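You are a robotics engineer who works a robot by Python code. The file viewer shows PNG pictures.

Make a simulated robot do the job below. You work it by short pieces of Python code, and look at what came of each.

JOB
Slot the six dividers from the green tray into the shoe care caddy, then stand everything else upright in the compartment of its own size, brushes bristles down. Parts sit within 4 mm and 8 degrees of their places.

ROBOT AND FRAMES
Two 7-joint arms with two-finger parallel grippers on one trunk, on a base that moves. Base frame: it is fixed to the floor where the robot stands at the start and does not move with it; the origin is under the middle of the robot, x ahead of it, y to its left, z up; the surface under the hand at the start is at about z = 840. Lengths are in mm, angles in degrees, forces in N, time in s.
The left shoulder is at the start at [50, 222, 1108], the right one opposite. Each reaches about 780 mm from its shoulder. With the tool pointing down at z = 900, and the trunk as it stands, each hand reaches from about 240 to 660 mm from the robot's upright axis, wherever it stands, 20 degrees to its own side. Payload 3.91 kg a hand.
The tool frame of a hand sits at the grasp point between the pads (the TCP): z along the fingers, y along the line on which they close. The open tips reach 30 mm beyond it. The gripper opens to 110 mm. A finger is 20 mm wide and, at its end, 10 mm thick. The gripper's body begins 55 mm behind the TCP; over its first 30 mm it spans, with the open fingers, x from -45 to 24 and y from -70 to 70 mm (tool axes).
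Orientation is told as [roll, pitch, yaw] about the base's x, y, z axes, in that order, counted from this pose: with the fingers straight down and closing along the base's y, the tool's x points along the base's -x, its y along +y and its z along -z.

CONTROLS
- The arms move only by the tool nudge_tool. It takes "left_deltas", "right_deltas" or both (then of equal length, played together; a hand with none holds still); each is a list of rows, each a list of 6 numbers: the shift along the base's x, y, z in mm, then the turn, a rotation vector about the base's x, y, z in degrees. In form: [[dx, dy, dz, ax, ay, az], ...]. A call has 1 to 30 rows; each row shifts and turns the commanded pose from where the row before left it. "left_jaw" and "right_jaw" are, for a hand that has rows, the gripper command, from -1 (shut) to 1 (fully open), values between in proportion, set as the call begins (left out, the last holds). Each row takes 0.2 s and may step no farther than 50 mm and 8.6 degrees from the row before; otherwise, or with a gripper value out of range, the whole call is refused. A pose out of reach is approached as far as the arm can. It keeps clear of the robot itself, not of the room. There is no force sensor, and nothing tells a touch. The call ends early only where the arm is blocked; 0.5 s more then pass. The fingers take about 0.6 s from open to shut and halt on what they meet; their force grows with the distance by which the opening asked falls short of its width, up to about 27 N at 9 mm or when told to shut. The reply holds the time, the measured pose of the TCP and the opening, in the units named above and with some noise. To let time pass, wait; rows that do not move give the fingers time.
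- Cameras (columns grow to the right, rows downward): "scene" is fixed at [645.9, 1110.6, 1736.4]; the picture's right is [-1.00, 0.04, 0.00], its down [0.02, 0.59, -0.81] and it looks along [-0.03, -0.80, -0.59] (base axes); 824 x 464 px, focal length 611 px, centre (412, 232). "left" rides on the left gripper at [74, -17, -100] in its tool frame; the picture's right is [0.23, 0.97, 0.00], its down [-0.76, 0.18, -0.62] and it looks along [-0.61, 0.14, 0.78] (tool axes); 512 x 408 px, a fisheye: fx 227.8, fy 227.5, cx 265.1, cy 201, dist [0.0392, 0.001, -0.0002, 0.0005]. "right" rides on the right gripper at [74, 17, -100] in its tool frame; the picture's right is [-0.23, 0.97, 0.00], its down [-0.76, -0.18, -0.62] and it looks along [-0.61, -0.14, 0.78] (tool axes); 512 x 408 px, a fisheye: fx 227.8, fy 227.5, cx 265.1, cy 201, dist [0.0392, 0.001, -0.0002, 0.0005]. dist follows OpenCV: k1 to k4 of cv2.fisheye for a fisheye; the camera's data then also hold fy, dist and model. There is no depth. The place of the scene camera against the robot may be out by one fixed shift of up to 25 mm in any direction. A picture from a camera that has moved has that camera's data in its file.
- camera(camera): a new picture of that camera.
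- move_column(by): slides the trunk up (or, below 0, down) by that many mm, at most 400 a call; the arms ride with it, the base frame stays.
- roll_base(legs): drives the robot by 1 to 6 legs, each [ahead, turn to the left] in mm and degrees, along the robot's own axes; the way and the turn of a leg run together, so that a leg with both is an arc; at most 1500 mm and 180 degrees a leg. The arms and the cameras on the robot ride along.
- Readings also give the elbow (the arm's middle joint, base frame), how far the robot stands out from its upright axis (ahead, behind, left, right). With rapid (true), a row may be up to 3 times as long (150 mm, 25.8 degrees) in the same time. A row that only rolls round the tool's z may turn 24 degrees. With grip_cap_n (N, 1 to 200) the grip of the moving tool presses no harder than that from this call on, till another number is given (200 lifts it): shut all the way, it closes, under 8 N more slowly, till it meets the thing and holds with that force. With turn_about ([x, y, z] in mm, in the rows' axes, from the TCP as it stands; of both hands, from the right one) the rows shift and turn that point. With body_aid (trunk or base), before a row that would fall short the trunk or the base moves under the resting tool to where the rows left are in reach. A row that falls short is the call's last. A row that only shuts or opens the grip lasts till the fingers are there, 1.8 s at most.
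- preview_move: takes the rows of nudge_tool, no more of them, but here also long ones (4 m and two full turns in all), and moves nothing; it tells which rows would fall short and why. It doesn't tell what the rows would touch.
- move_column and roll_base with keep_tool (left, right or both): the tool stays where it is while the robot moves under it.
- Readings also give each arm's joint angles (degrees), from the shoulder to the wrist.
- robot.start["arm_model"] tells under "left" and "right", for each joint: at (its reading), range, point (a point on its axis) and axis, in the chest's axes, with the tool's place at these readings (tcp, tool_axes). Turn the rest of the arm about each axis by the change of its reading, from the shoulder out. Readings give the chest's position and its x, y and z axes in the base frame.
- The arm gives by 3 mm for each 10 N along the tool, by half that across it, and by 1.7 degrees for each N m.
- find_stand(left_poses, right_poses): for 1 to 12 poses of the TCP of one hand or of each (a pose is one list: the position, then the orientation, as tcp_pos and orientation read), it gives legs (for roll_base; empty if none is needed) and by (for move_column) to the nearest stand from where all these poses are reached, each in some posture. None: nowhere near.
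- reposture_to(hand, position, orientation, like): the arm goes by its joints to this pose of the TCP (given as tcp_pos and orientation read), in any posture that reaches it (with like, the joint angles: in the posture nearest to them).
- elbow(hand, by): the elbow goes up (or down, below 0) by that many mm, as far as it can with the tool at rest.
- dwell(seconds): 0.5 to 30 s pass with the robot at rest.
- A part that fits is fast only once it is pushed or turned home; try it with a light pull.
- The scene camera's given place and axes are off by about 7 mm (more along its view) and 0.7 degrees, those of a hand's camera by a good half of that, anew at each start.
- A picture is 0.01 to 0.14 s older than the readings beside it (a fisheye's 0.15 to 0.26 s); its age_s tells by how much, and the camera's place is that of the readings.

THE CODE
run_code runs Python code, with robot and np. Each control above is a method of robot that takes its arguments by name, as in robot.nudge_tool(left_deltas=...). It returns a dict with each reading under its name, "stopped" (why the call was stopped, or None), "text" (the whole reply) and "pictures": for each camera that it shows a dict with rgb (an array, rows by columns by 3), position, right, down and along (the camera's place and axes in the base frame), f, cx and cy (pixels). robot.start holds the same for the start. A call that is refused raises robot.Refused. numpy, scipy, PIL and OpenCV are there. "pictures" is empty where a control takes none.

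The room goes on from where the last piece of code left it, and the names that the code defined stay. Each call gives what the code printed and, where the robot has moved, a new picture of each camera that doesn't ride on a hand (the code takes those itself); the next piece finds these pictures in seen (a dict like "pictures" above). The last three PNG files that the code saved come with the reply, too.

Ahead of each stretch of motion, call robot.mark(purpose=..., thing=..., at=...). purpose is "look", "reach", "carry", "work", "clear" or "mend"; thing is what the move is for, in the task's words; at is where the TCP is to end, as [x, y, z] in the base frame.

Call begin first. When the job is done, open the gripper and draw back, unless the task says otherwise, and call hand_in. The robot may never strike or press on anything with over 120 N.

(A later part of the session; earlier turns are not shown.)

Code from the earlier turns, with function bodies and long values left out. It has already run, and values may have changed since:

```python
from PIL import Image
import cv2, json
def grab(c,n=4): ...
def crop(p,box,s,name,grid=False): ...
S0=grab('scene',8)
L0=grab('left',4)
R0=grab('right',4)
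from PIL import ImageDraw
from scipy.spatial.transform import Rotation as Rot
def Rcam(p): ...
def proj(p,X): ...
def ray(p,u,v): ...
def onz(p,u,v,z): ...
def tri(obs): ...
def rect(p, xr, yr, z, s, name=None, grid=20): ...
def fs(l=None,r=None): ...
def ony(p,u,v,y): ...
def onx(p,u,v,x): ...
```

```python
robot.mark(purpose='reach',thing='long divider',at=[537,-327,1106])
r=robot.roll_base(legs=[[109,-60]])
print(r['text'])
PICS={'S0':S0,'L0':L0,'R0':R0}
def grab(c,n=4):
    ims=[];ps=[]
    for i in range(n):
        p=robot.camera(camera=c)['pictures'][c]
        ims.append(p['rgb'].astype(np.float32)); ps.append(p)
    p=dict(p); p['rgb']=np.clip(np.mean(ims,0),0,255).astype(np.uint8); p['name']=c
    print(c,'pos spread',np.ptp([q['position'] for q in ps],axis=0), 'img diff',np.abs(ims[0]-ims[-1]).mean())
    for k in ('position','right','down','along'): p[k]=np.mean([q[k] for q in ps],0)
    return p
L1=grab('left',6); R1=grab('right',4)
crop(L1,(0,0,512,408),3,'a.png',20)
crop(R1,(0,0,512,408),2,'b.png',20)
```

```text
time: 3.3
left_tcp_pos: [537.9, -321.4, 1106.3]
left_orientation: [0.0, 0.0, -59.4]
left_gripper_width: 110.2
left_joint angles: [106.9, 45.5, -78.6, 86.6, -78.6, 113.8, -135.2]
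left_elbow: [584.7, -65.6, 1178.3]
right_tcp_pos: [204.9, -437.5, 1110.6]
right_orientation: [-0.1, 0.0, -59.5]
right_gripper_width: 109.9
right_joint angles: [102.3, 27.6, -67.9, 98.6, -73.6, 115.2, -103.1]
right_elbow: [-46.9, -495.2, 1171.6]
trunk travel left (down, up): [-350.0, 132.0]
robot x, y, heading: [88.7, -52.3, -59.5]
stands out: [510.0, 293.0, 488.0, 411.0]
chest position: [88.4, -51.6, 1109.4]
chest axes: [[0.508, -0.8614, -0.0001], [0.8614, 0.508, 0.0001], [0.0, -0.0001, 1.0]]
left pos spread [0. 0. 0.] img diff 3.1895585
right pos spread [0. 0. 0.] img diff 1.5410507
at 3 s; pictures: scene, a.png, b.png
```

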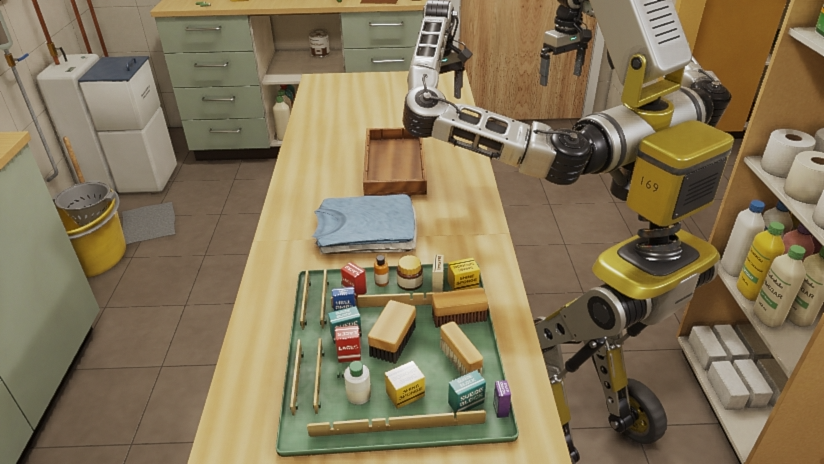

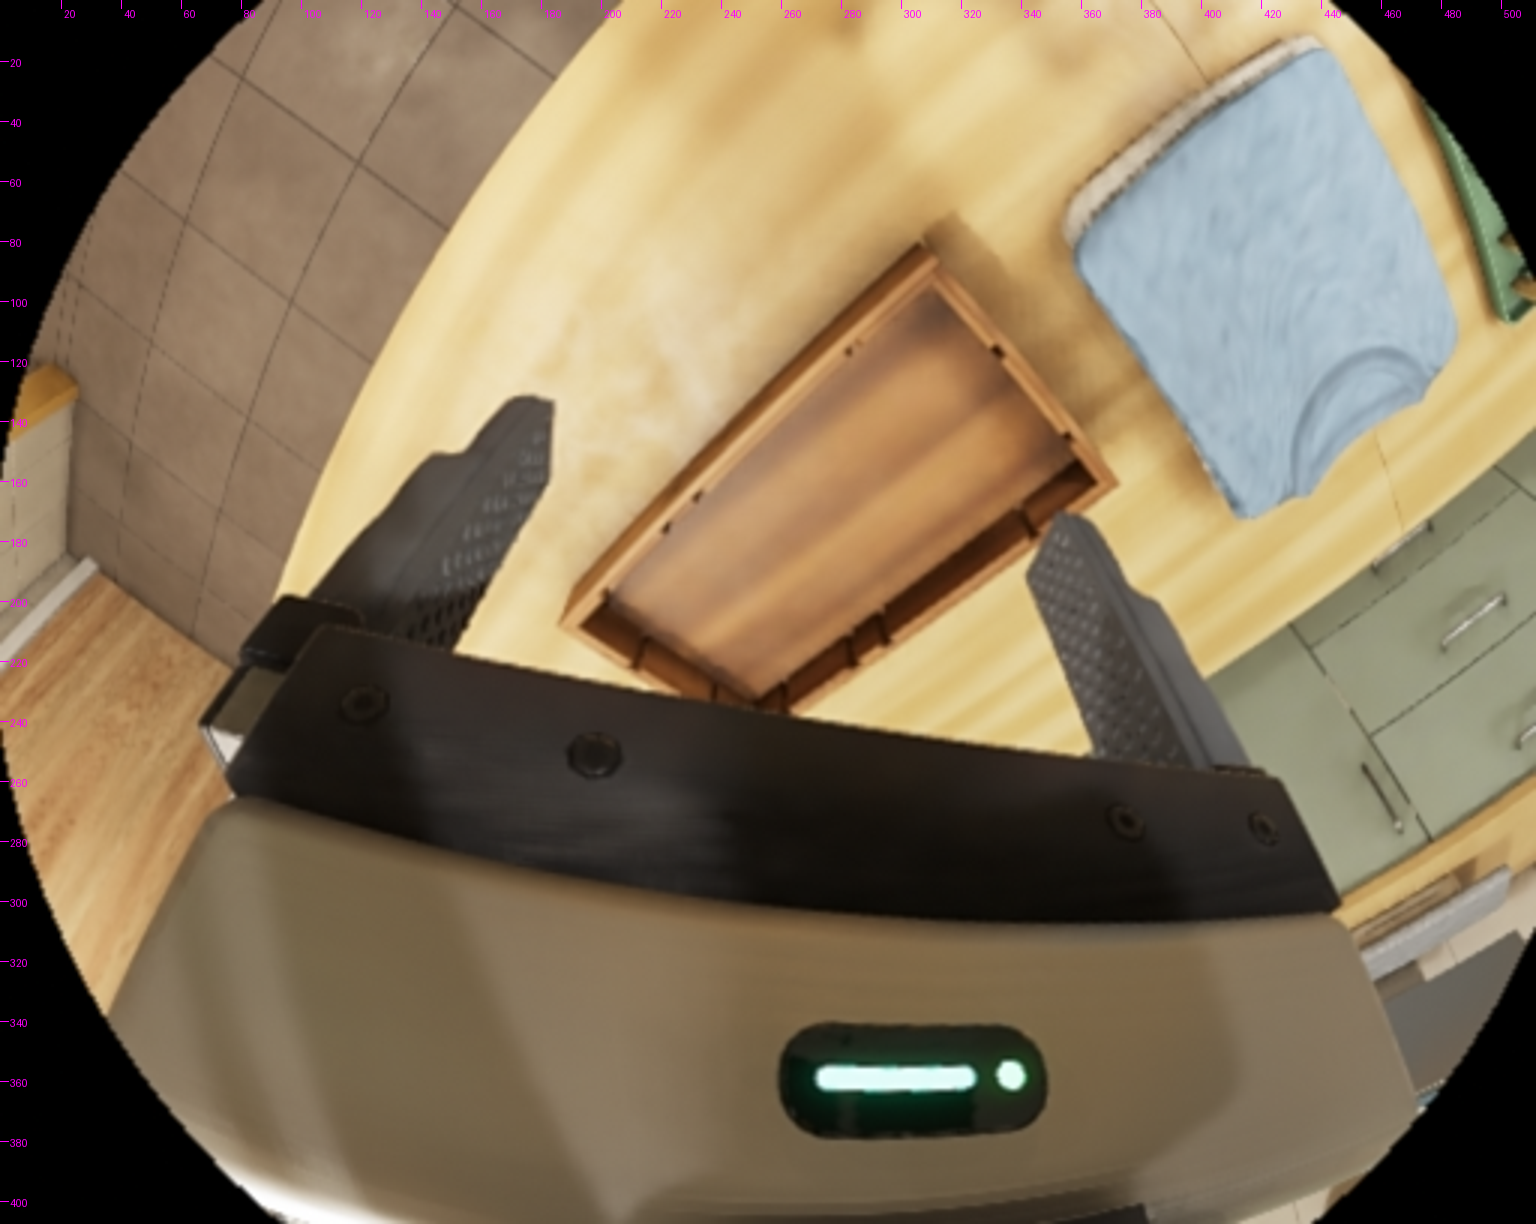

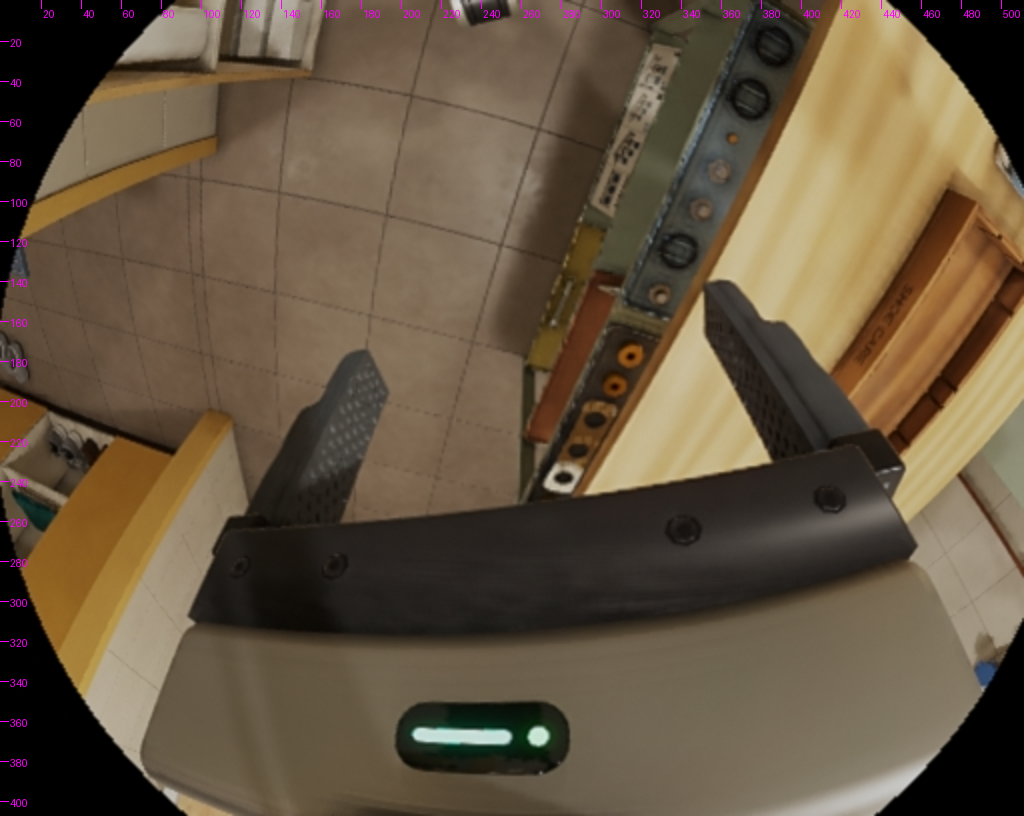

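```python
PICS.update(L1=L1,R1=R1)
crop(L1,(175,70,385,250),7,'a.png',10)
rect(L1,(530,750),(-610,-240),885,4,'b.png',20)
print(tri([(S0,426,180.5),(L1,311,85.5)]))
print(tri([(S0,362.5,182),(L1,371.5,160.5)]))
print(tri([(S0,421,126.7),(L1,185.5,207.5)]))
```

```text
(array([ 560.2, -260.1,  895.9]), [array([-1.8, -0.5]), array([-1.9, -3.1])])
(array([ 723.4, -262.6,  893.2]), [array([-0.5, -0.4]), array([-0.3, -0.9])])
(array([ 556.1, -542.6,  909.8]), [array([-0.5, -0.3]), array([-0.5, -1. ])])
at 3 s; pictures: a.png, b.png
```

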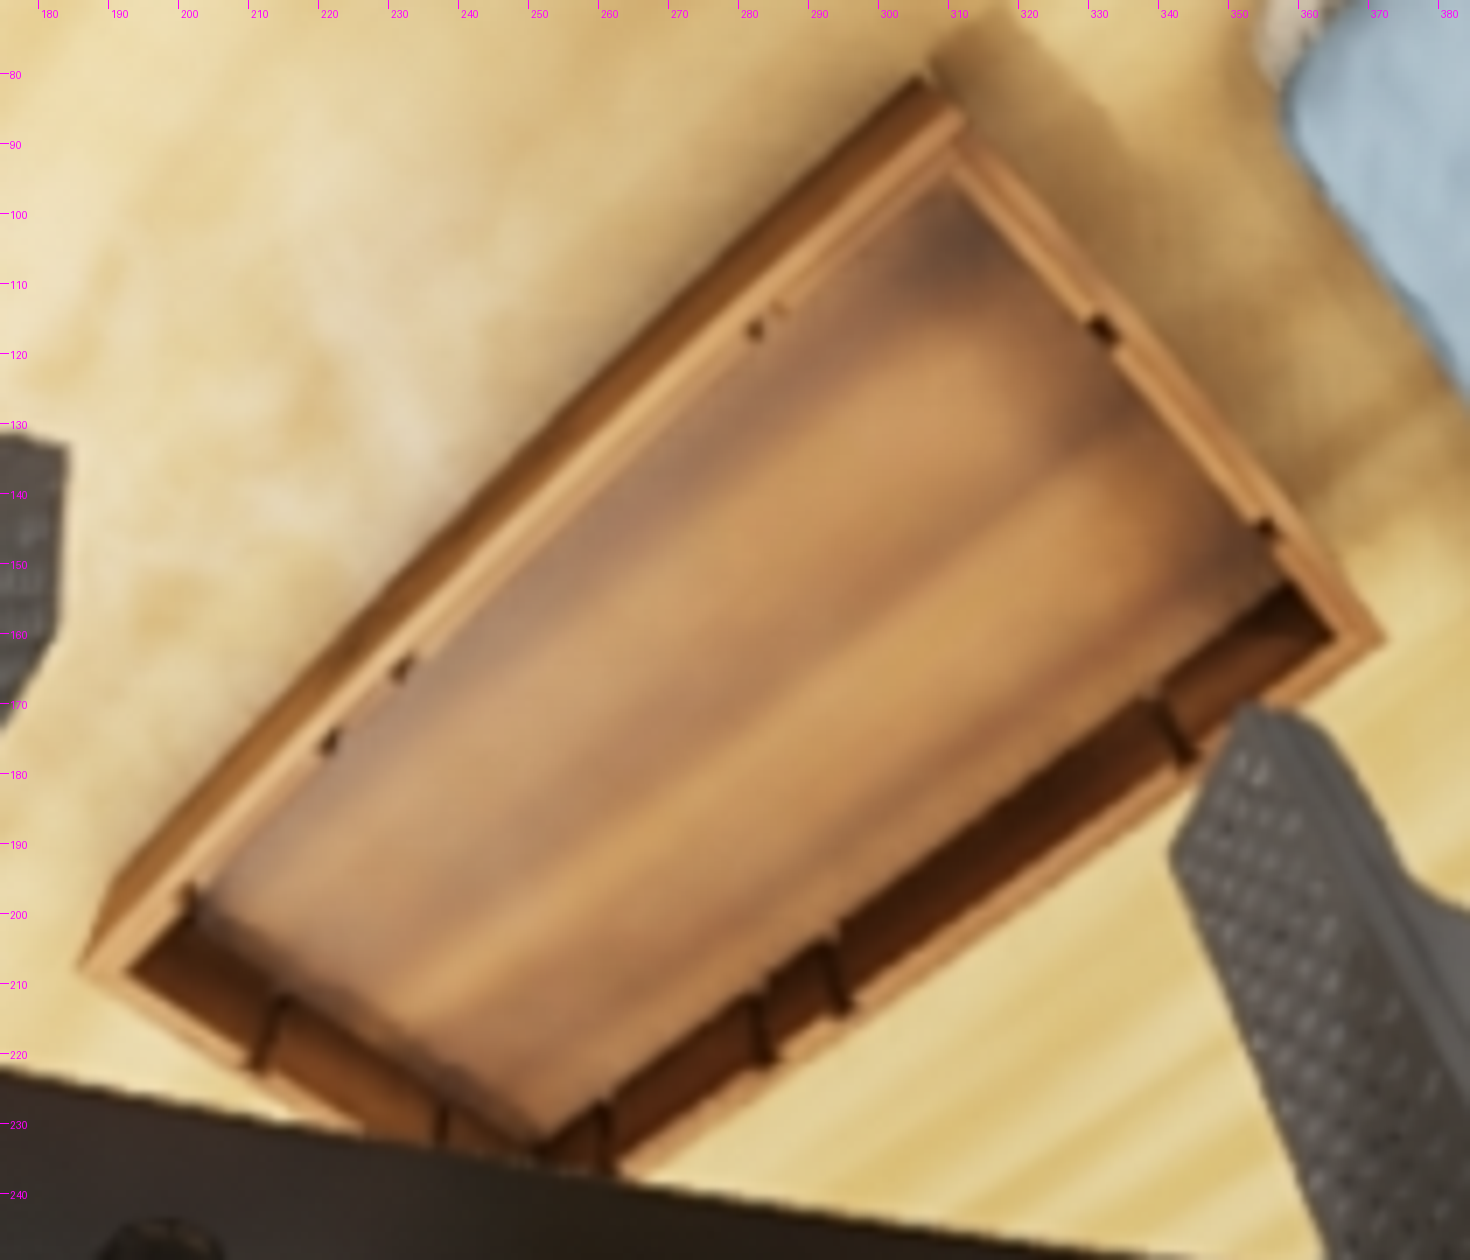

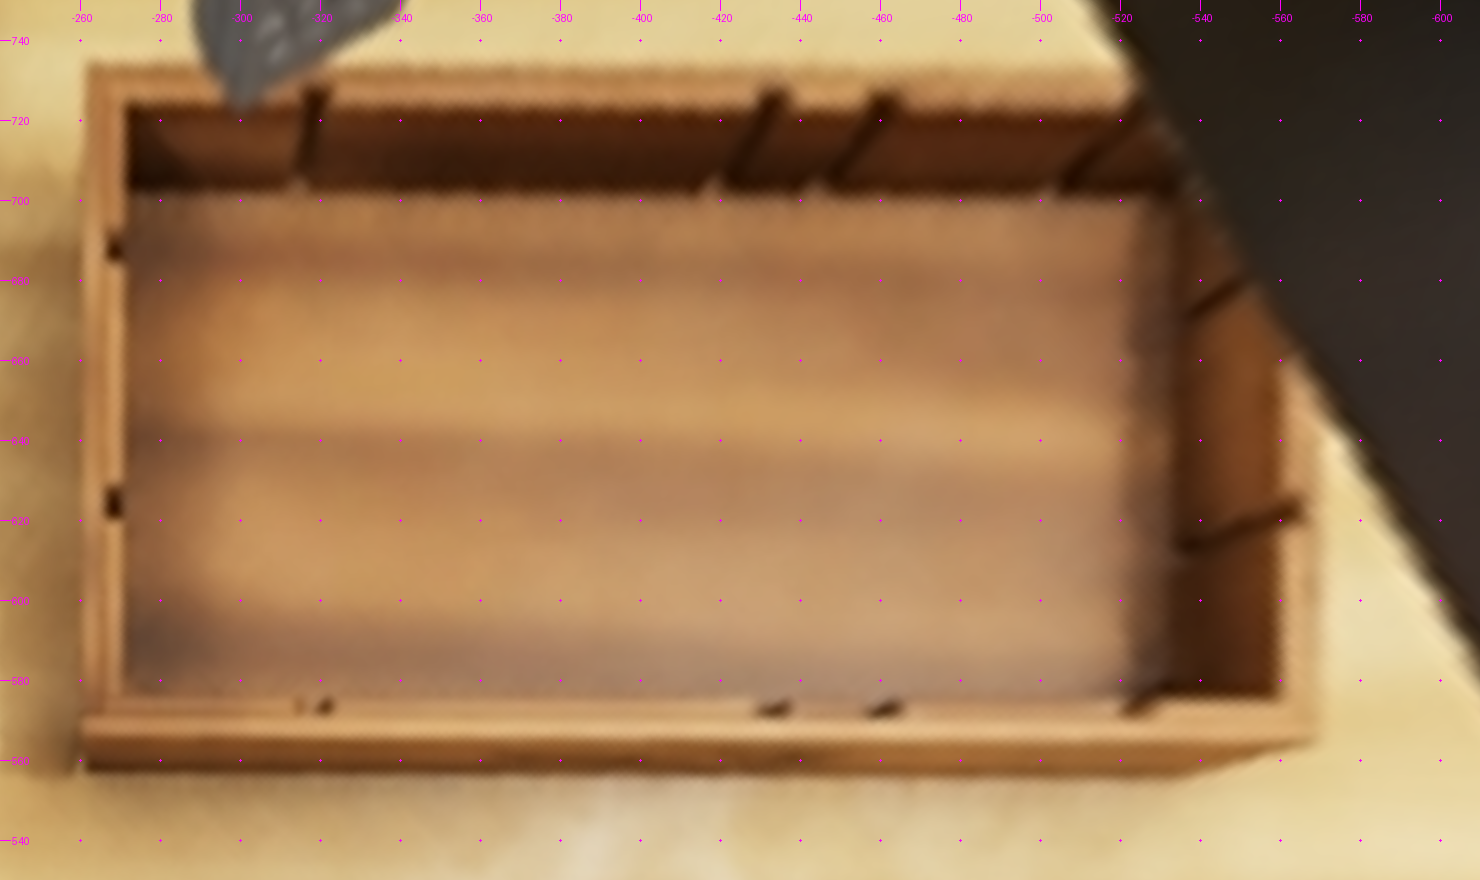

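```python
from scipy.interpolate import PchipInterpolator, CubicSpline
R_DOWN=np.diag([-1.,1.,-1.])
def Rtool(o): return Rot.from_euler('xyz',o,degrees=True).as_matrix()@R_DOWN
LAST=r
def mount(p,rd):
    Rt=Rtool(rd['left_orientation']); return Rt.T@(p['position']-np.array(rd['left_tcp_pos'])), Rcam(p)@Rt
np.set_printoptions(precision=3,suppress=True,linewidth=160)
print(mount(L0,robot.start)); print(mount(L1,r))
q=robot.camera(camera='left'); print([k for k in q.keys()])
CMD=np.array([537.9,-321.4,1106.3,-59.4])  # x,y,z,yaw (unwrapped)
def rows_through(start,wps,vmax=48,wmax=8.3,ease=True):
    P=np.array([start]+[list(w) for w in wps],float)
    d=np.diff(P,axis=0); c=np.maximum(np.linalg.norm(d[:,:3],axis=1)/vmax,np.abs(d[:,3])/wmax); c=np.maximum(c,1e-3)
    t=np.r_[0,np.cumsum(c)]
    f=PchipInterpolator(t,P,axis=0) if len(P)>2 else (lambda s: P[0]+np.outer(s/t[-1],d[0]))
    s=np.linspace(0,t[-1],2000); Q=f(s); dq=np.diff(Q,axis=0)
    cost=np.r_[0,np.cumsum(np.maximum(np.linalg.norm(dq[:,:3],axis=1)/vmax,np.abs(dq[:,3])/wmax))]
    T=cost[-1]
    for n in range(1,200):
        w=np.ones(n)
        if ease and n>=3: w[0]=w[-1]=0.5
        if w.sum()>=T-1e-9: break
    u=np.r_[0,np.cumsum(w)]/w.sum()*T
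    Z=np.stack([np.interp(u,cost,Q[:,k]) for k in range(4)],1)
    D=np.diff(Z,axis=0)
    return [[a[0],a[1],a[2],0,0,a[3]] for a in D.tolist()]
def prev(rows):
    o=robot.preview_move(left_deltas=rows); print(len(rows),'rows:',o['text']); return o
W=[[690,-160,1065,-5],[720,30,1050,45],[715,220,1050,100],[660,430,1000,170],[645,468,940,181],[645,468,892,181]]
D=np.diff(np.array([CMD]+W),axis=0)
prev([[a[0],a[1],a[2],0,0,a[3]] for a in D.tolist()]);
```

```text
(array([  74.427,  -15.67 , -100.3  ]), array([[ 0.227,  0.974, -0.   ],
       [-0.761,  0.177, -0.624],
       [-0.607,  0.142,  0.782]]))
(array([ 74.461, -17.074, -99.2  ]), array([[ 0.229,  0.973, -0.001],
       [-0.761,  0.179, -0.624],
       [-0.607,  0.144,  0.781]]))
['stopped', 'text', 'taken', 'pictures']
6 rows: left hand would fall short: row 2, 3, 4, 5, 6 (row 2: joint 6 at its end (1 is at the shoulder); short by 105.0 mm and 27.0 degrees; another posture of the arm reaches the last pose; with body_aid the robot looks for a place from which the rows are in reach)
at 3 s; pictures: scene
```

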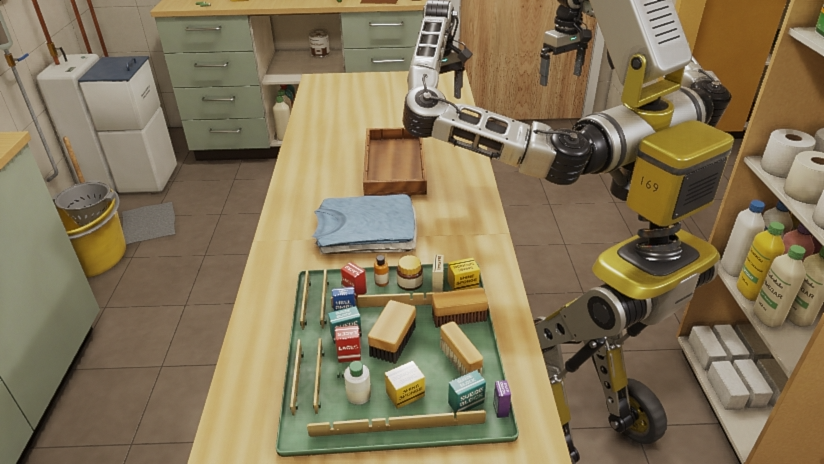

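```python
AM=robot.start['arm_model']['left']
q0=np.array(AM['at']); AX=np.array(AM['axis']); AX/=np.linalg.norm(AX,axis=1)[:,None]; PT=np.array(AM['point']); RNG=np.array(AM['range'])
def rodr(a,t):
    K=np.array([[0,-a[2],a[1]],[a[2],0,-a[0]],[-a[1],a[0],0]]); return np.eye(3)+np.sin(t)*K+(1-np.cos(t))*K@K
def fk(q,full=False):
    R=np.eye(3); t=np.zeros(3); axs=[]; pts=[]
    for i in range(7):
        axs.append(R@AX[i]); pts.append(R@PT[i]+t)
        Ri=rodr(AX[i],np.radians(q[i]-q0[i])); t=t+R@(PT[i]-Ri@PT[i]); R=R@Ri
    p=R@np.array(AM['tcp'])+t; Rt=R@np.array(AM['tool_axes']).T
    return (p,Rt,np.array(axs),np.array(pts)) if full else (p,Rt)
def ikstep(q,pt,Rt,iters=30,center=0.0):
    q=np.array(q,float)
    for it in range(iters):
        p,R,axs,pts=fk(q,True)
        e=np.r_[pt-p,300*Rot.from_matrix(Rt@R.T).as_rotvec()]
        J=np.vstack([np.cross(axs,p-pts).T,300*axs.T])
        Jp=J.T@np.linalg.inv(J@J.T+100*np.eye(6))
        dq=np.degrees(Jp@e)
        if center:
            mid=RNG.mean(1); half=(RNG[:,1]-RNG[:,0])/2; g=-((q-mid)/half)**5*center
            dq+=(np.eye(7)-Jp@J)@g
        q=np.clip(q+np.clip(dq,-15,15),RNG[:,0],RNG[:,1])
    p,R,axs,pts=fk(q,True)
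    return q,np.linalg.norm(pt-p),np.degrees(np.linalg.norm(Rot.from_matrix(Rt@R.T).as_rotvec())),pts[3]
def tochest(w,base,cz):
    Rb=Rot.from_euler('z',base[2],degrees=True).as_matrix()
    return Rb.T@(np.array(w[:3])-[base[0],base[1],cz]), Rb.T@Rtool([0,0,w[3]])
np.set_printoptions(precision=0,suppress=True,linewidth=160)
rng=np.random.default_rng(0)
base=(88.5,-52,-59.5)
for cz in (1109,1175,1240):
  print('cz',cz)
  for w in ([624,-415,892,90],[700,-150,1010,30],[720,30,1010,60],[715,220,1010,100],[645,468,1000,180],[645,468,892,180],[490,80,920,100],[500,420,920,180]):
    pt,Rt=tochest(w,base,cz); sols=[]
    for k in range(25):
        q,e,a,el=ikstep(RNG[:,0]+rng.random(7)*(RNG[:,1]-RNG[:,0]),pt,Rt,40)
        if e<1 and a<.5: sols.append(np.r_[q,el[2]+cz])
    print(w,len(sols))
    if sols:
        s=np.array(sols); s=s[np.argsort(s[:,0])]
        for a in s[::max(1,len(s)//3)]: print('    ',a)
```

```text
cz 1109
[624, -415, 892, 90] 12
     [  69.  -14.   47.   55.  129.  105.  -58. 1017.]
     [  93.  -21.  102.   55.  -98.  -82.  116. 1118.]
     [ 100.   30. -120.   55.  -68.   75.  -11. 1147.]
[700, -150, 1010, 30] 8
     [ -66.  100.   79.   91.   94. -103.  101. 1134.]
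     [ -21.  147.  -19.   91.  155.  -59.   71. 1333.]
     [  72.   78.  -51.   91.   86. -111.  101. 1097.]
     [ 137.   78. -127.   91.   99.  -98.  100. 1156.]
[720, 30, 1010, 60] 14
     [ -66.   75.   90.   95.   85. -114.  108. 1085.]
     [  82.   18.   68.   95.  -84. -115.    8. 1080.]
     [ 109.   12.   86.   95.   71.   88. -168. 1204.]
     [ 155.   22.  117.   95. -164.  -55.   46. 1348.]
[715, 220, 1010, 100] 15
     [ -66.  138. -103.   83. -108.  -89.   33. 1198.]
     [  45.  135.  -73.   83.  -57.   77.  -71. 1252.]
     [  98.  124.  -74.   83.   82. -112.  116. 1094.]
[645, 468, 1000, 180] 14
     [  31.   99.  147.   36.   87.   98.  -71. 1151.]
     [  46.   97.  123.   36.  -84. -101.  109. 1139.]
     [  51.  129. -115.   36.  -29.   82.  -44. 1211.]
     [ 109.  100.   31.   36.  -54. -109.  112. 1106.]
[645, 468, 892, 180] 11
     [ -66.   50.  109.   39.   50. -100.  142. 1043.]
     [ -39.   85. -143.   39.  -86.  -89.  107. 1090.]
     [ 114.   93.   71.   39.  -93.  -86.  107. 1100.]
     [ 152.   97.   18.   40.  101.   91.  -73. 1080.]
[490, 80, 920, 100] 0
[500, 420, 920, 180] 13
     [ -66.   17.  109.   89. -116.  114.  -24. 1001.]
     [   8.   66.  143.   89.  -62. -115.   77.  996.]
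     [ 151.   74.   45.   89. -105.  -76.   72. 1175.]
     [ 170.   66.   37.   89.   64.   66. -104. 1218.]
cz 1175
[624, -415, 892, 90] 13
     [  56.   -1.   16.   51.  -14. -106.  137. 1024.]
     [  65.  -15.   53.   51.  -52.  -96.  123. 1063.]
     [  94.   27. -125.   51.  -65.   68.  -13. 1184.]
     [ 101.   -8.  147.   51.   40.   59.  -53. 1216.]
[700, -150, 1010, 30] 14
     [ -30.  106.   23.   94.  103.  -81.   99. 1242.]
     [ -26.  110.   14.   94.  108.  -76.   98. 1263.]
     [  62.   81.  -54.   94.  -94.   99.  -79. 1156.]
     [ 105.   -8.  102.   94. -104.  -80.    7. 1247.]
[720, 30, 1010, 60] 18
     [ -66.   71.   79.   98.  -96.  103.  -72. 1139.]
     [   1.  133.  -49.   98.  141.  -51.   87. 1368.]
     [  87.   14.   84.   98.   92.   97. -172. 1164.]
[715, 220, 1010, 100] 13
     [ -63.   53.   91.   85. -109.  111.  -66. 1101.]
     [  36.  132.  -82.   85.  -49.   62.  -75. 1324.]
     [  87.  128.  -85.   85.  -88.   93.  -63. 1186.]
     [ 170.   44.   95.   85.    8.   50. -112. 1370.]
[645, 468, 1000, 180] 11
     [ -66.   53.  122.   40. -141.  108.  -40. 1118.]
     [ -66.   87. -123.   40.   97.   94.  -73. 1171.]
     [ -47.   85. -147.   40.  -77.  -96.  107. 1163.]
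     [ 124.  122.  -45.   40. -164.  111.  -47. 1104.]
[645, 468, 892, 180] 16
     [ -47.   52.  119.   34.   22.  -97.  133. 1067.]
     [ -31.   61.  147.   34.  159.   97.  -59. 1066.]
     [  91.  127. -122.   34.  -64.   73.  -37. 1160.]
     [ 156.  112.  -14.   34.  -47.  -92.  114. 1084.]
[490, 80, 920, 100] 0
[500, 420, 920, 180] 12
     [ -66.   13.   98.   87. -114.  101.  -24. 1062.]
     [ -41.  100. -118.   87.  -99.  -70.   71. 1205.]
     [  39.  137. -140.   87.    0.   37.  -64. 1327.]
cz 1240
[624, -415, 892, 90] 14
     [  54.   -1.   19.   43.  164.   94.  -42. 1079.]
     [  73.  -15.   89.   43.   99.   76.  -59. 1155.]
     [  80.  -14.  110.   43.   80.   68.  -59. 1185.]
     [  91.   18. -147.   43.  139.  -56.  158. 1228.]
[700, -150, 1010, 30] 15
     [ -40.  147.  -20.   93.  164.  -38.   65. 1415.]
     [  25.   72.  -18.   93. -106.   99.  -82. 1158.]
     [  61.   81.  -65.   93.  -94.   87.  -79. 1217.]
[720, 30, 1010, 60] 19
     [ -66.   69.   68.   97.   82.  -91.  108. 1197.]
     [  -3.  125.  -49.   97.  -45.   44.  -89. 1398.]
     [  56.   16.   75.   97.  -58. -115.   18. 1088.]
     [ 159.   45.  131.   97.  164.  -36.   70. 1422.]
[715, 220, 1010, 100] 14
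     [ -66.   50.   81.   85. -106.   98.  -65. 1166.]
     [ -66.   50.   81.   85. -106.   98.  -65. 1166.]
     [  80.   43.   96.   85.   97.   90. -149. 1203.]
     [ 162.   52.   98.   85. -163.  -43.   62. 1398.]
[645, 468, 1000, 180] 14
     [ -66.   49.  103.   38. -124.   96.  -37. 1171.]
     [ -33.   84. -147.   38.  -86.  -86.  107. 1212.]
     [  90.   94.  106.   38. -103.  -80.  108. 1235.]
     [ 157.  100.   12.   38.  104.   90.  -72. 1197.]
[645, 468, 892, 180] 18
     [ -61.   56.   62.   15.  -91.   74.  -45. 1160.]
     [ -40.   59.  147.   15.  -12.  -82.  125. 1143.]
     [ 114.  122. -136.   15.  -69.   71.  -45. 1167.]
[490, 80, 920, 100] 18
     [ -66.   22.   52.  141. -126.   91.  -30. 1117.]
     [  45.  125. -107.  141.   57.  -38. -172. 1345.]
     [  99.  147. -128.  141.   59.  -76.  160. 1191.]
[500, 420, 920, 180] 9
     [ -66.   12.   87.   83. -113.   89.  -24. 1122.]
     [  -5.   40.  141.   83.  -29. -111.   96. 1022.]
     [  52.   82.  147.   83.  -88.  -70.   71. 1209.]
at 3 s; pictures: none, as the robot has not moved
```

```python
BASE=np.array([88.5,-52,-59.5]); CZ=1109.
def emu(W,base,cz):
    out=[]
    for w in W:
        Rb=Rot.from_euler('z',BASE[2]-base[2],degrees=True).as_matrix()
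        p=Rb@(np.array(w[:3],float)-[base[0],base[1],cz])+[BASE[0],BASE[1],CZ]
        out.append(list(p)+[w[3]+BASE[2]-base[2]])
    return out
def pv(W,base=None,cz=None,start=None):
    W2=emu(W,BASE if base is None else base,CZ if cz is None else cz)
    D=np.diff(np.array([CMD if start is None else start]+W2),axis=0)
    try:
        o=robot.preview_move(left_deltas=[[a[0],a[1],a[2],0,0,a[3]] for a in D.tolist()]); print('  ',o['text'][:330]); return o
    except Exception as e: print('ERR',e)
Wa=[[690,-160,1020,-5],[720,30,1010,45],[715,220,1010,100],[660,430,1000,170],[645,468,940,181],[645,468,892,181],[645,468,1000,181],[715,220,1010,150],[720,30,1010,130],[690,-160,1010,110],[624,-415,950,90],[624,-415,892,90]]
Wb=[[740,-250,1020,-5],[820,0,1010,45],[780,220,1010,100],[660,430,1000,170],[645,468,940,181],[645,468,892,181],[645,468,1000,181],[780,220,1010,150],[820,0,1010,130],[740,-250,1010,110],[624,-415,950,90],[624,-415,892,90]]
for cz in (1109,1160,1200,1240):
    print(cz); o=pv(Wa,cz=cz); pv(Wb,cz=cz)
print(o.keys())
```

```text
1109
   every row is in reach
   every row is in reach
1160
   every row is in reach
   every row is in reach
1200
   every row is in reach
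   every row is in reach
1240
   every row is in reach
   every row is in reach
dict_keys(['stopped', 'text', 'every row is in reach', 'pictures'])
at 3 s; pictures: scene
```

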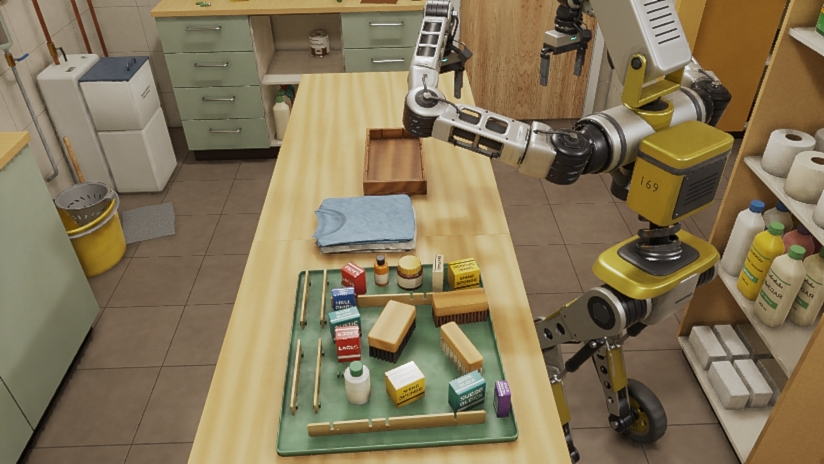

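```python
def trip(T,yaw,zc=1020):
    return [[690,-200,zc,0],[760,0,zc,60],[T[0],T[1],zc,yaw],[T[0],T[1],905,yaw],[T[0],T[1],zc,yaw],[760,0,zc,100],[690,-200,zc,90],[624,-415,zc-20,90],[624,-415,900,90]]
for cz in (1109,1150,1190,1240):
    print('cz',cz)
    for T,yaw in (((500,85),100),((550,90),90),((470,440),180),((520,420),150),((520,195),180),((530,325),120),((630,400),150),((720,390),150),((835,130),90),((645,155),0),((645,155),180)):
        print(T,end=''); pv(trip(T,yaw),cz=cz)
```

```text
cz 1109
(500, 85)   left hand would fall short: row 4, 5 (row 4: joint 2, 4 at its end (1 is at the shoulder); short by 83.0 mm and 0.0 degrees; another posture of the arm reaches the last pose; with body_aid the robot looks for a place from which the rows are in reach)
(550, 90)   every row is in reach
(470, 440)   left hand would fall short: row 3, 4, 5, 6 (row 3: joint 2, 6 at its end (1 is at the shoulder); short by 221.0 mm and 50.0 degrees; another posture of the arm reaches the last pose; with body_aid the robot looks for a place from which the rows are in reach)
(520, 420)   left hand would fall short: row 3, 4, 5, 6 (row 3: joint 2, 6 at its end (1 is at the shoulder); short by 154.0 mm and 29.0 degrees; another posture of the arm reaches the last pose; with body_aid the robot looks for a place from which the rows are in reach)
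(520, 195)   left hand would fall short: row 3, 4, 5, 6 (row 3: joint 2, 6 at its end (1 is at the shoulder); short by 41.0 mm and 16.0 degrees; another posture of the arm reaches the last pose; with body_aid the robot looks for a place from which the rows are in reach)
(530, 325)   left hand would fall short: row 3, 4, 5, 6 (row 3: joint 2, 6 at its end (1 is at the shoulder); short by 102.0 mm and 15.0 degrees; another posture of the arm reaches the last pose; with body_aid the robot looks for a place from which the rows are in reach)
(630, 400)   every row is in reach
(720, 390)   every row is in reach
(835, 130)   every row is in reach
(645, 155)   every row is in reach
(645, 155)   every row is in reach
cz 1150
(500, 85)   left hand would fall short: row 3, 4, 5 (row 3: joint 2, 4 at its end (1 is at the shoulder); short by 6.0 mm and 1.0 degrees; another posture of the arm reaches the last pose; with body_aid the robot looks for a place from which the rows are in reach)
(550, 90)   every row is in reach
(470, 440)   left hand would fall short: row 3, 4, 5, 6 (row 3: joint 2, 6 at its end (1 is at the shoulder); short by 230.0 mm and 52.0 degrees; another posture of the arm reaches the last pose; with body_aid the robot looks for a place from which the rows are in reach)
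(520, 420)   left hand would fall short: row 3, 4, 5, 6 (row 3: joint 2, 6 at its end (1 is at the shoulder); short by 164.0 mm and 31.0 degrees; another posture of the arm reaches the last pose; with body_aid the robot looks for a place from which the rows are in reach)
(520, 195)   left hand would fall short: row 3, 4, 5, 6 (row 3: joint 2, 6 at its end (1 is at the shoulder); short by 50.0 mm and 19.0 degrees; another posture of the arm reaches the last pose; with body_aid the robot looks for a place from which the rows are in reach)
(530, 325)   left hand would fall short: row 3, 4, 5, 6 (row 3: joint 2, 6 at its end (1 is at the shoulder); short by 110.0 mm and 16.0 degrees; another posture of the arm reaches the last pose; with body_aid the robot looks for a place from which the rows are in reach)
(630, 400)   every row is in reach
(720, 390)   every row is in reach
(835, 130)   every row is in reach
(645, 155)   every row is in reach
(645, 155)   every row is in reach
cz 1190
(500, 85)   left hand would fall short: row 3, 4, 5 (row 3: joint 2, 4 at its end (1 is at the shoulder); short by 16.0 mm and 2.0 degrees; another posture of the arm reaches the last pose; with body_aid the robot looks for a place from which the rows are in reach)
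(550, 90)   every row is in reach
(470, 440)   left hand would fall short: row 3, 4, 5, 6 (row 3: joint 2, 6 at its end (1 is at the shoulder); short by 245.0 mm and 55.0 degrees; another posture of the arm reaches the last pose; with body_aid the robot looks for a place from which the rows are in reach)
(520, 420)   left hand would fall short: row 3, 4, 5, 6 (row 3: joint 2, 6 at its end (1 is at the shoulder); short by 179.0 mm and 33.0 degrees; another posture of the arm reaches the last pose; with body_aid the robot looks for a place from which the rows are in reach)
(520, 195)   left hand would fall short: row 3, 4, 5, 6 (row 3: joint 2, 6 at its end (1 is at the shoulder); short by 64.0 mm and 24.0 degrees; another posture of the arm reaches the last pose; with body_aid the robot looks for a place from which the rows are in reach)
(530, 325)   left hand would fall short: row 3, 4, 5, 6 (row 3: joint 2, 6 at its end (1 is at the shoulder); short by 125.0 mm and 19.0 degrees; another posture of the arm reaches the last pose; with body_aid the robot looks for a place from which the rows are in reach)
(630, 400)   every row is in reach
(720, 390)   every row is in reach
(835, 130)   every row is in reach
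(645, 155)   every row is in reach
(645, 155)   every row is in reach
cz 1240
(500, 85)   left hand would fall short: row 3, 4, 5 (row 3: joint 2, 4 at its end (1 is at the shoulder); short by 14.0 mm and 2.0 degrees; another posture of the arm reaches the last pose; with body_aid the robot looks for a place from which the rows are in reach)
(550, 90)   every row is in reach
(470, 440)   left hand would fall short: row 8, 9 (row 8: joint 1, 2 at its end (1 is at the shoulder); short by 66.0 mm and 0.0 degrees; another posture of the arm reaches the last pose; with body_aid the robot looks for a place from which the rows are in reach)
(520, 420)   left hand would fall short: row 8, 9 (row 8: joint 1, 2 at its end (1 is at the shoulder); short by 64.0 mm and 0.0 degrees; another posture of the arm reaches the last pose; with body_aid the robot looks for a place from which the rows are in reach)
(520, 195)   left hand would fall short: row 3, 8, 9 (row 3: joint 2 at its end (1 is at the shoulder); short by 50.0 mm and 19.0 degrees; another posture of the arm reaches the last pose; with body_aid the robot looks for a place from which the rows are in reach)
(530, 325)   left hand would fall short: row 8, 9 (row 8: joint 1, 2 at its end (1 is at the shoulder); short by 65.0 mm and 0.0 degrees; another posture of the arm reaches the last pose; with body_aid the robot looks for a place from which the rows are in reach)
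(630, 400)   every row is in reach
(720, 390)   every row is in reach
(835, 130)   every row is in reach
(645, 155)   every row is in reach
(645, 155)   every row is in reach
at 3 s; pictures: scene
```

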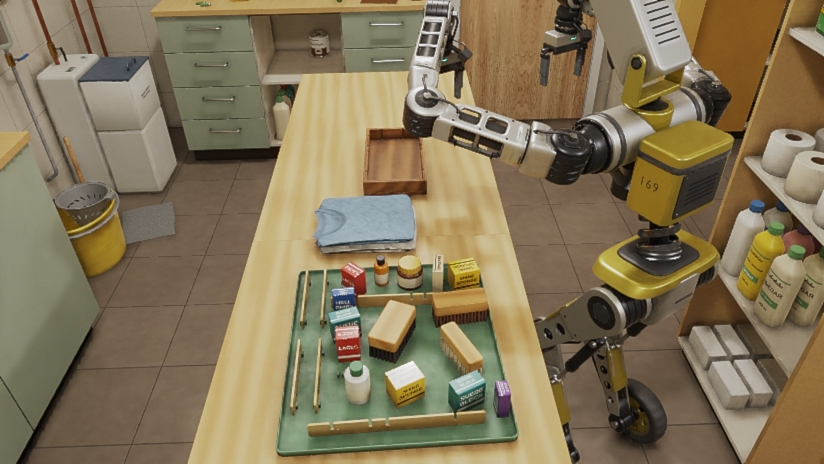

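```python
np.set_printoptions(precision=1,suppress=True,linewidth=160)
LOG=[]
def show(r):
    print('t',r['time'],'tcp',r['left_tcp_pos'],'ori',r['left_orientation'],'w',r['left_gripper_width'],'q',r['left_joint angles'],'elb',r['left_elbow'],'cz',r['chest position'][2],'stop',r['stopped'])
def jaw(w): return float(np.clip(w/55.-1,-1,1))
def go(wps,width=None,vmax=48,wmax=8.3,check=True,ease=True,**kw):
    global CMD,LAST
    rows=rows_through(CMD,wps,vmax,wmax,ease)
    if check:
        D=rows
        if len(rows)>30:
            D=[list(np.sum(rows[i:i+2],axis=0)) for i in range(0,len(rows),2)]
        o=robot.preview_move(left_deltas=D)
        if not o.get('every row is in reach'):
            raise RuntimeError('preview: '+o['text'])
    for i in range(0,len(rows),30):
        k=dict(kw)
        if width is not None: k['left_jaw']=jaw(width)
        r=robot.nudge_tool(left_deltas=rows[i:i+30],**k); LAST=r
        if r['stopped']: 
            show(r); print(r['text']); raise RuntimeError('stopped')
    CMD=np.array(wps[-1],float); LOG.append((CMD.copy(),r))
    print(len(rows),'rows; cmd',CMD); show(r); return r
def snap(name,n=6,c='left'):
    ims=[];ps=[]
    for i in range(n):
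        p=robot.camera(camera=c)['pictures'][c]
        ims.append(p['rgb'].astype(np.float32)); ps.append(p)
    dif=[float(np.abs(a-ims[-1]).mean()) for a in ims[:-1]]
    p=dict(p); p['rgb']=np.clip(np.mean(ims,0)+.5,0,255).astype(np.uint8); p['name']=c
    p['cmd']=CMD.copy(); p['rd']={k:v for k,v in LAST.items() if k not in('pictures','text')}
    PICS[name]=p; print(name,'diff',np.array(dif),'spread',np.ptp([q['position'] for q in ps],axis=0))
    return p
L0['cmd']=np.array([462,250,1107,0.]); L0['rd']={k:v for k,v in robot.start.items() if k not in('pictures','text')}
L1['cmd']=CMD.copy(); L1['rd']={k:v for k,v in r.items() if k not in('pictures','text')}
robot.mark(purpose='reach',thing='long divider',at=[645,468,892])
go([[680,-190,1045,-5],[730,20,1015,55]])
L2=snap('L2')
go([[715,245,1012,120]])
L3=snap('L3')
crop(L2,(0,0,512,300),3,'a.png',20); crop(L3,(0,0,512,300),3,'b.png',20)
```

```text
Traceback (most recent call last):
  File "code12", line 38, in <module>
    go([[680,-190,1045,-5],[730,20,1015,55]])
    ~~^^^^^^^^^^^^^^^^^^^^^^^^^^^^^^^^^^^^^^^
  File "code12", line 16, in go
    raise RuntimeError('preview: '+o['text'])
RuntimeError: preview: every row is in reach
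at 3 s; pictures: scene
```

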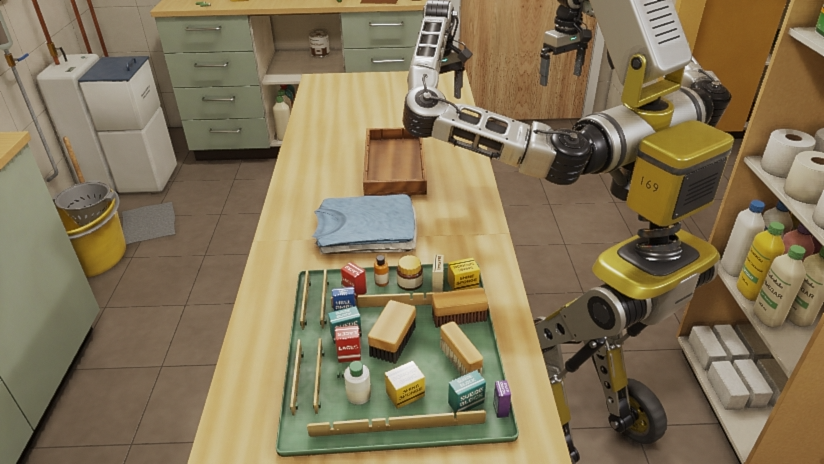

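```python
def go(wps,width=None,vmax=48,wmax=8.3,check=True,ease=True,**kw):
    global CMD,LAST
    rows=rows_through(CMD,wps,vmax,wmax,ease)
    if check:
        D=rows
        if len(rows)>30:
            D=[list(np.sum(rows[i:i+2],axis=0)) for i in range(0,len(rows),2)]
        o=robot.preview_move(left_deltas=D)
        if not o['text'].startswith('every row is in reach'):
            raise RuntimeError('preview: '+o['text'])
    for i in range(0,len(rows),30):
        k=dict(kw)
        if width is not None: k['left_jaw']=jaw(width)
        r=robot.nudge_tool(left_deltas=rows[i:i+30],**k); LAST=r
        if r['stopped']: 
            show(r); print(r['text']); raise RuntimeError('stopped')
    CMD=np.array(wps[-1],float); LOG.append((CMD.copy(),r))
    print(len(rows),'rows; cmd',CMD); show(r); return r
robot.mark(purpose='reach',thing='long divider',at=[645,468,892])
go([[680,-190,1045,-5],[730,20,1015,55]])
L2=snap('L2')
crop(L2,(0,0,512,300),3,'a.png',20)
```

```text
15 rows; cmd [ 730.   20. 1015.   55.]
t 6.7 tcp [729.3, 19.6, 1016.7] ori [-0.2, 0.1, 54.8] w 110.2 q [101.6, 102.6, -79.6, 92.0, -91.9, 111.5, -76.9] elb [535.7, 207.7, 1097.1] cz 1106.4 stop None
L2 diff [14.8  9.4 14.1 17.9  8.8] spread [0. 0. 0.]
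at 7 s; pictures: scene, a.png
```

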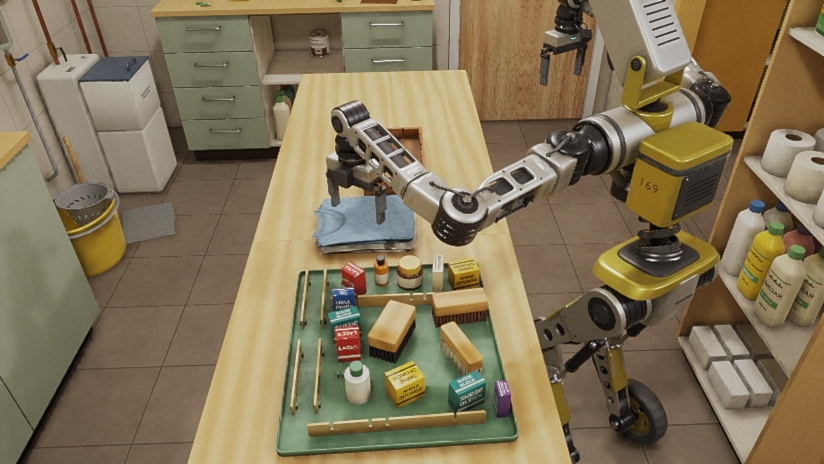

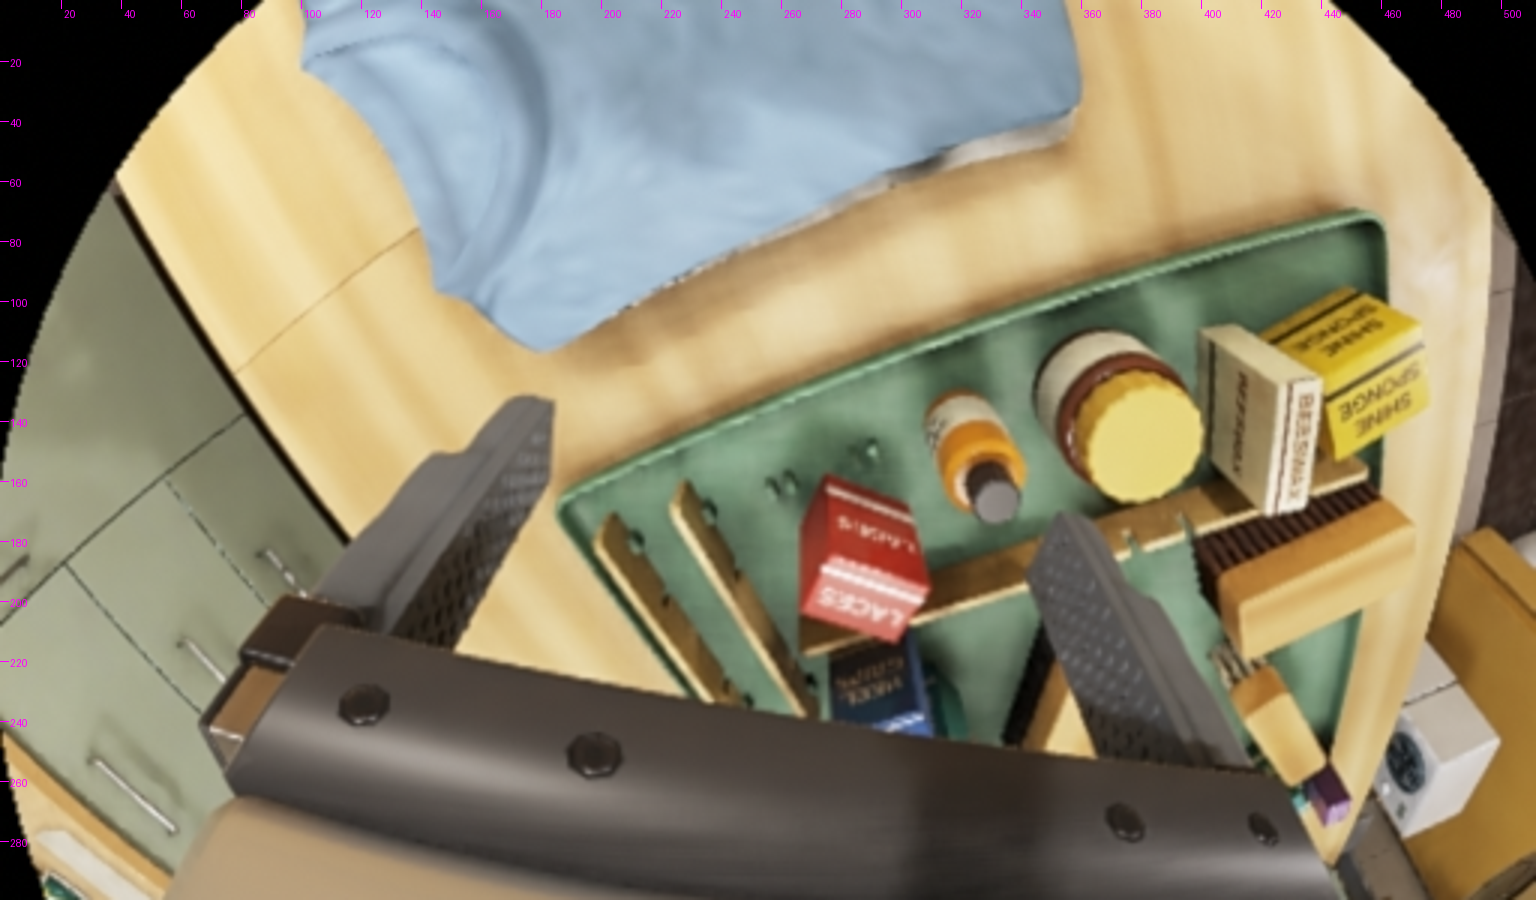

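```python
ps=[robot.camera(camera='left')['pictures']['left'] for i in range(6)]
g=[cv2.cvtColor(p['rgb'],cv2.COLOR_RGB2GRAY).astype(np.float32) for p in ps]
ref=cv2.cvtColor(L2['rgb'],cv2.COLOR_RGB2GRAY).astype(np.float32)
for p,a in zip(ps,g):
    s=cv2.phaseCorrelate(ref[40:210,190:470].copy(),a[40:210,190:470].copy())
    print(p['age_s'],a.mean(),np.round(s[0],2).tolist(),p['position'],L2['position'])
Image.fromarray(np.hstack([ps[0]['rgb'],ps[1]['rgb'],ps[2]['rgb']])).save('a.png')
```

```text
0.205 131.39041 [0.01, -0.01] [ 700.7  -48.9 1115.9] [ 700.7  -48.9 1115.9]
0.205 140.30339 [-0.01, -0.0] [ 700.7  -48.9 1115.9] [ 700.7  -48.9 1115.9]
0.205 134.77837 [0.0, -0.0] [ 700.7  -48.9 1115.9] [ 700.7  -48.9 1115.9]
0.205 126.12552 [0.0, -0.01] [ 700.7  -48.9 1115.9] [ 700.7  -48.9 1115.9]
0.205 123.700165 [0.0, 0.0] [ 700.7  -48.9 1115.9] [ 700.7  -48.9 1115.9]
0.205 123.9739 [0.0, -0.02] [ 700.7  -48.9 1115.9] [ 700.7  -48.9 1115.9]
at 7 s; pictures: a.png
```

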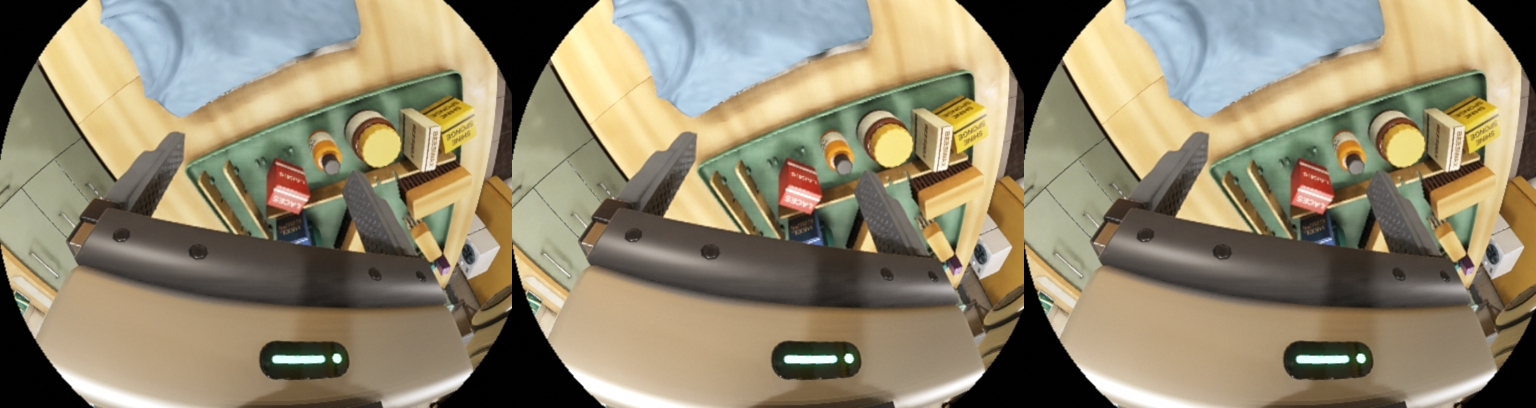

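```python
def go(wps,width=None,vmax=48,wmax=8.3,check=True,ease=True,settle=0,**kw):
    global CMD,LAST
    rows=rows_through(CMD,wps,vmax,wmax,ease)
    if check:
        D=rows
        if len(rows)>30:
            D=[list(np.sum(rows[i:i+2],axis=0)) for i in range(0,len(rows),2)]
        o=robot.preview_move(left_deltas=D)
        if not o['text'].startswith('every row is in reach'):
            raise RuntimeError('preview: '+o['text'])
    rows=rows+[[0]*6]*settle
    for i in range(0,len(rows),30):
        k=dict(kw)
        if width is not None: k['left_jaw']=jaw(width)
        r=robot.nudge_tool(left_deltas=rows[i:i+30],**k); LAST=r
        if r['stopped']: 
            show(r); print(r['text']); raise RuntimeError('stopped')
    CMD=np.array(wps[-1],float); LOG.append((CMD.copy(),r))
    print(len(rows),'rows; cmd',CMD); show(r); return r
def snap(name,n=4,c='left'):
    ims=[]
    for i in range(n):
        p=robot.camera(camera=c)['pictures'][c]
        ims.append(p['rgb'].astype(np.float32))
    p=dict(p); p['rgb']=np.clip(np.mean(ims,0)+.5,0,255).astype(np.uint8); p['name']=c
    p['cmd']=CMD.copy(); p['rd']={k:v for k,v in LAST.items() if k not in('pictures','text')}
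    PICS[name]=p
    return p
go([[715,265,1012,125]],settle=2)
L3=snap('L3')
crop(L3,(0,0,512,300),3,'a.png',20)
crop(L2,(170,100,320,250),8,'b.png',10)
```

```text
12 rows; cmd [ 715.  265. 1012.  125.]
t 9.2 tcp [715.2, 264.3, 1010.8] ori [-0.1, -0.2, 125.0] w 110.2 q [74.7, 129.3, -72.1, 75.9, -82.2, 98.1, -46.8] elb [428.5, 286.4, 1156.1] cz 1106.3 stop None
at 9 s; pictures: scene, a.png, b.png
```

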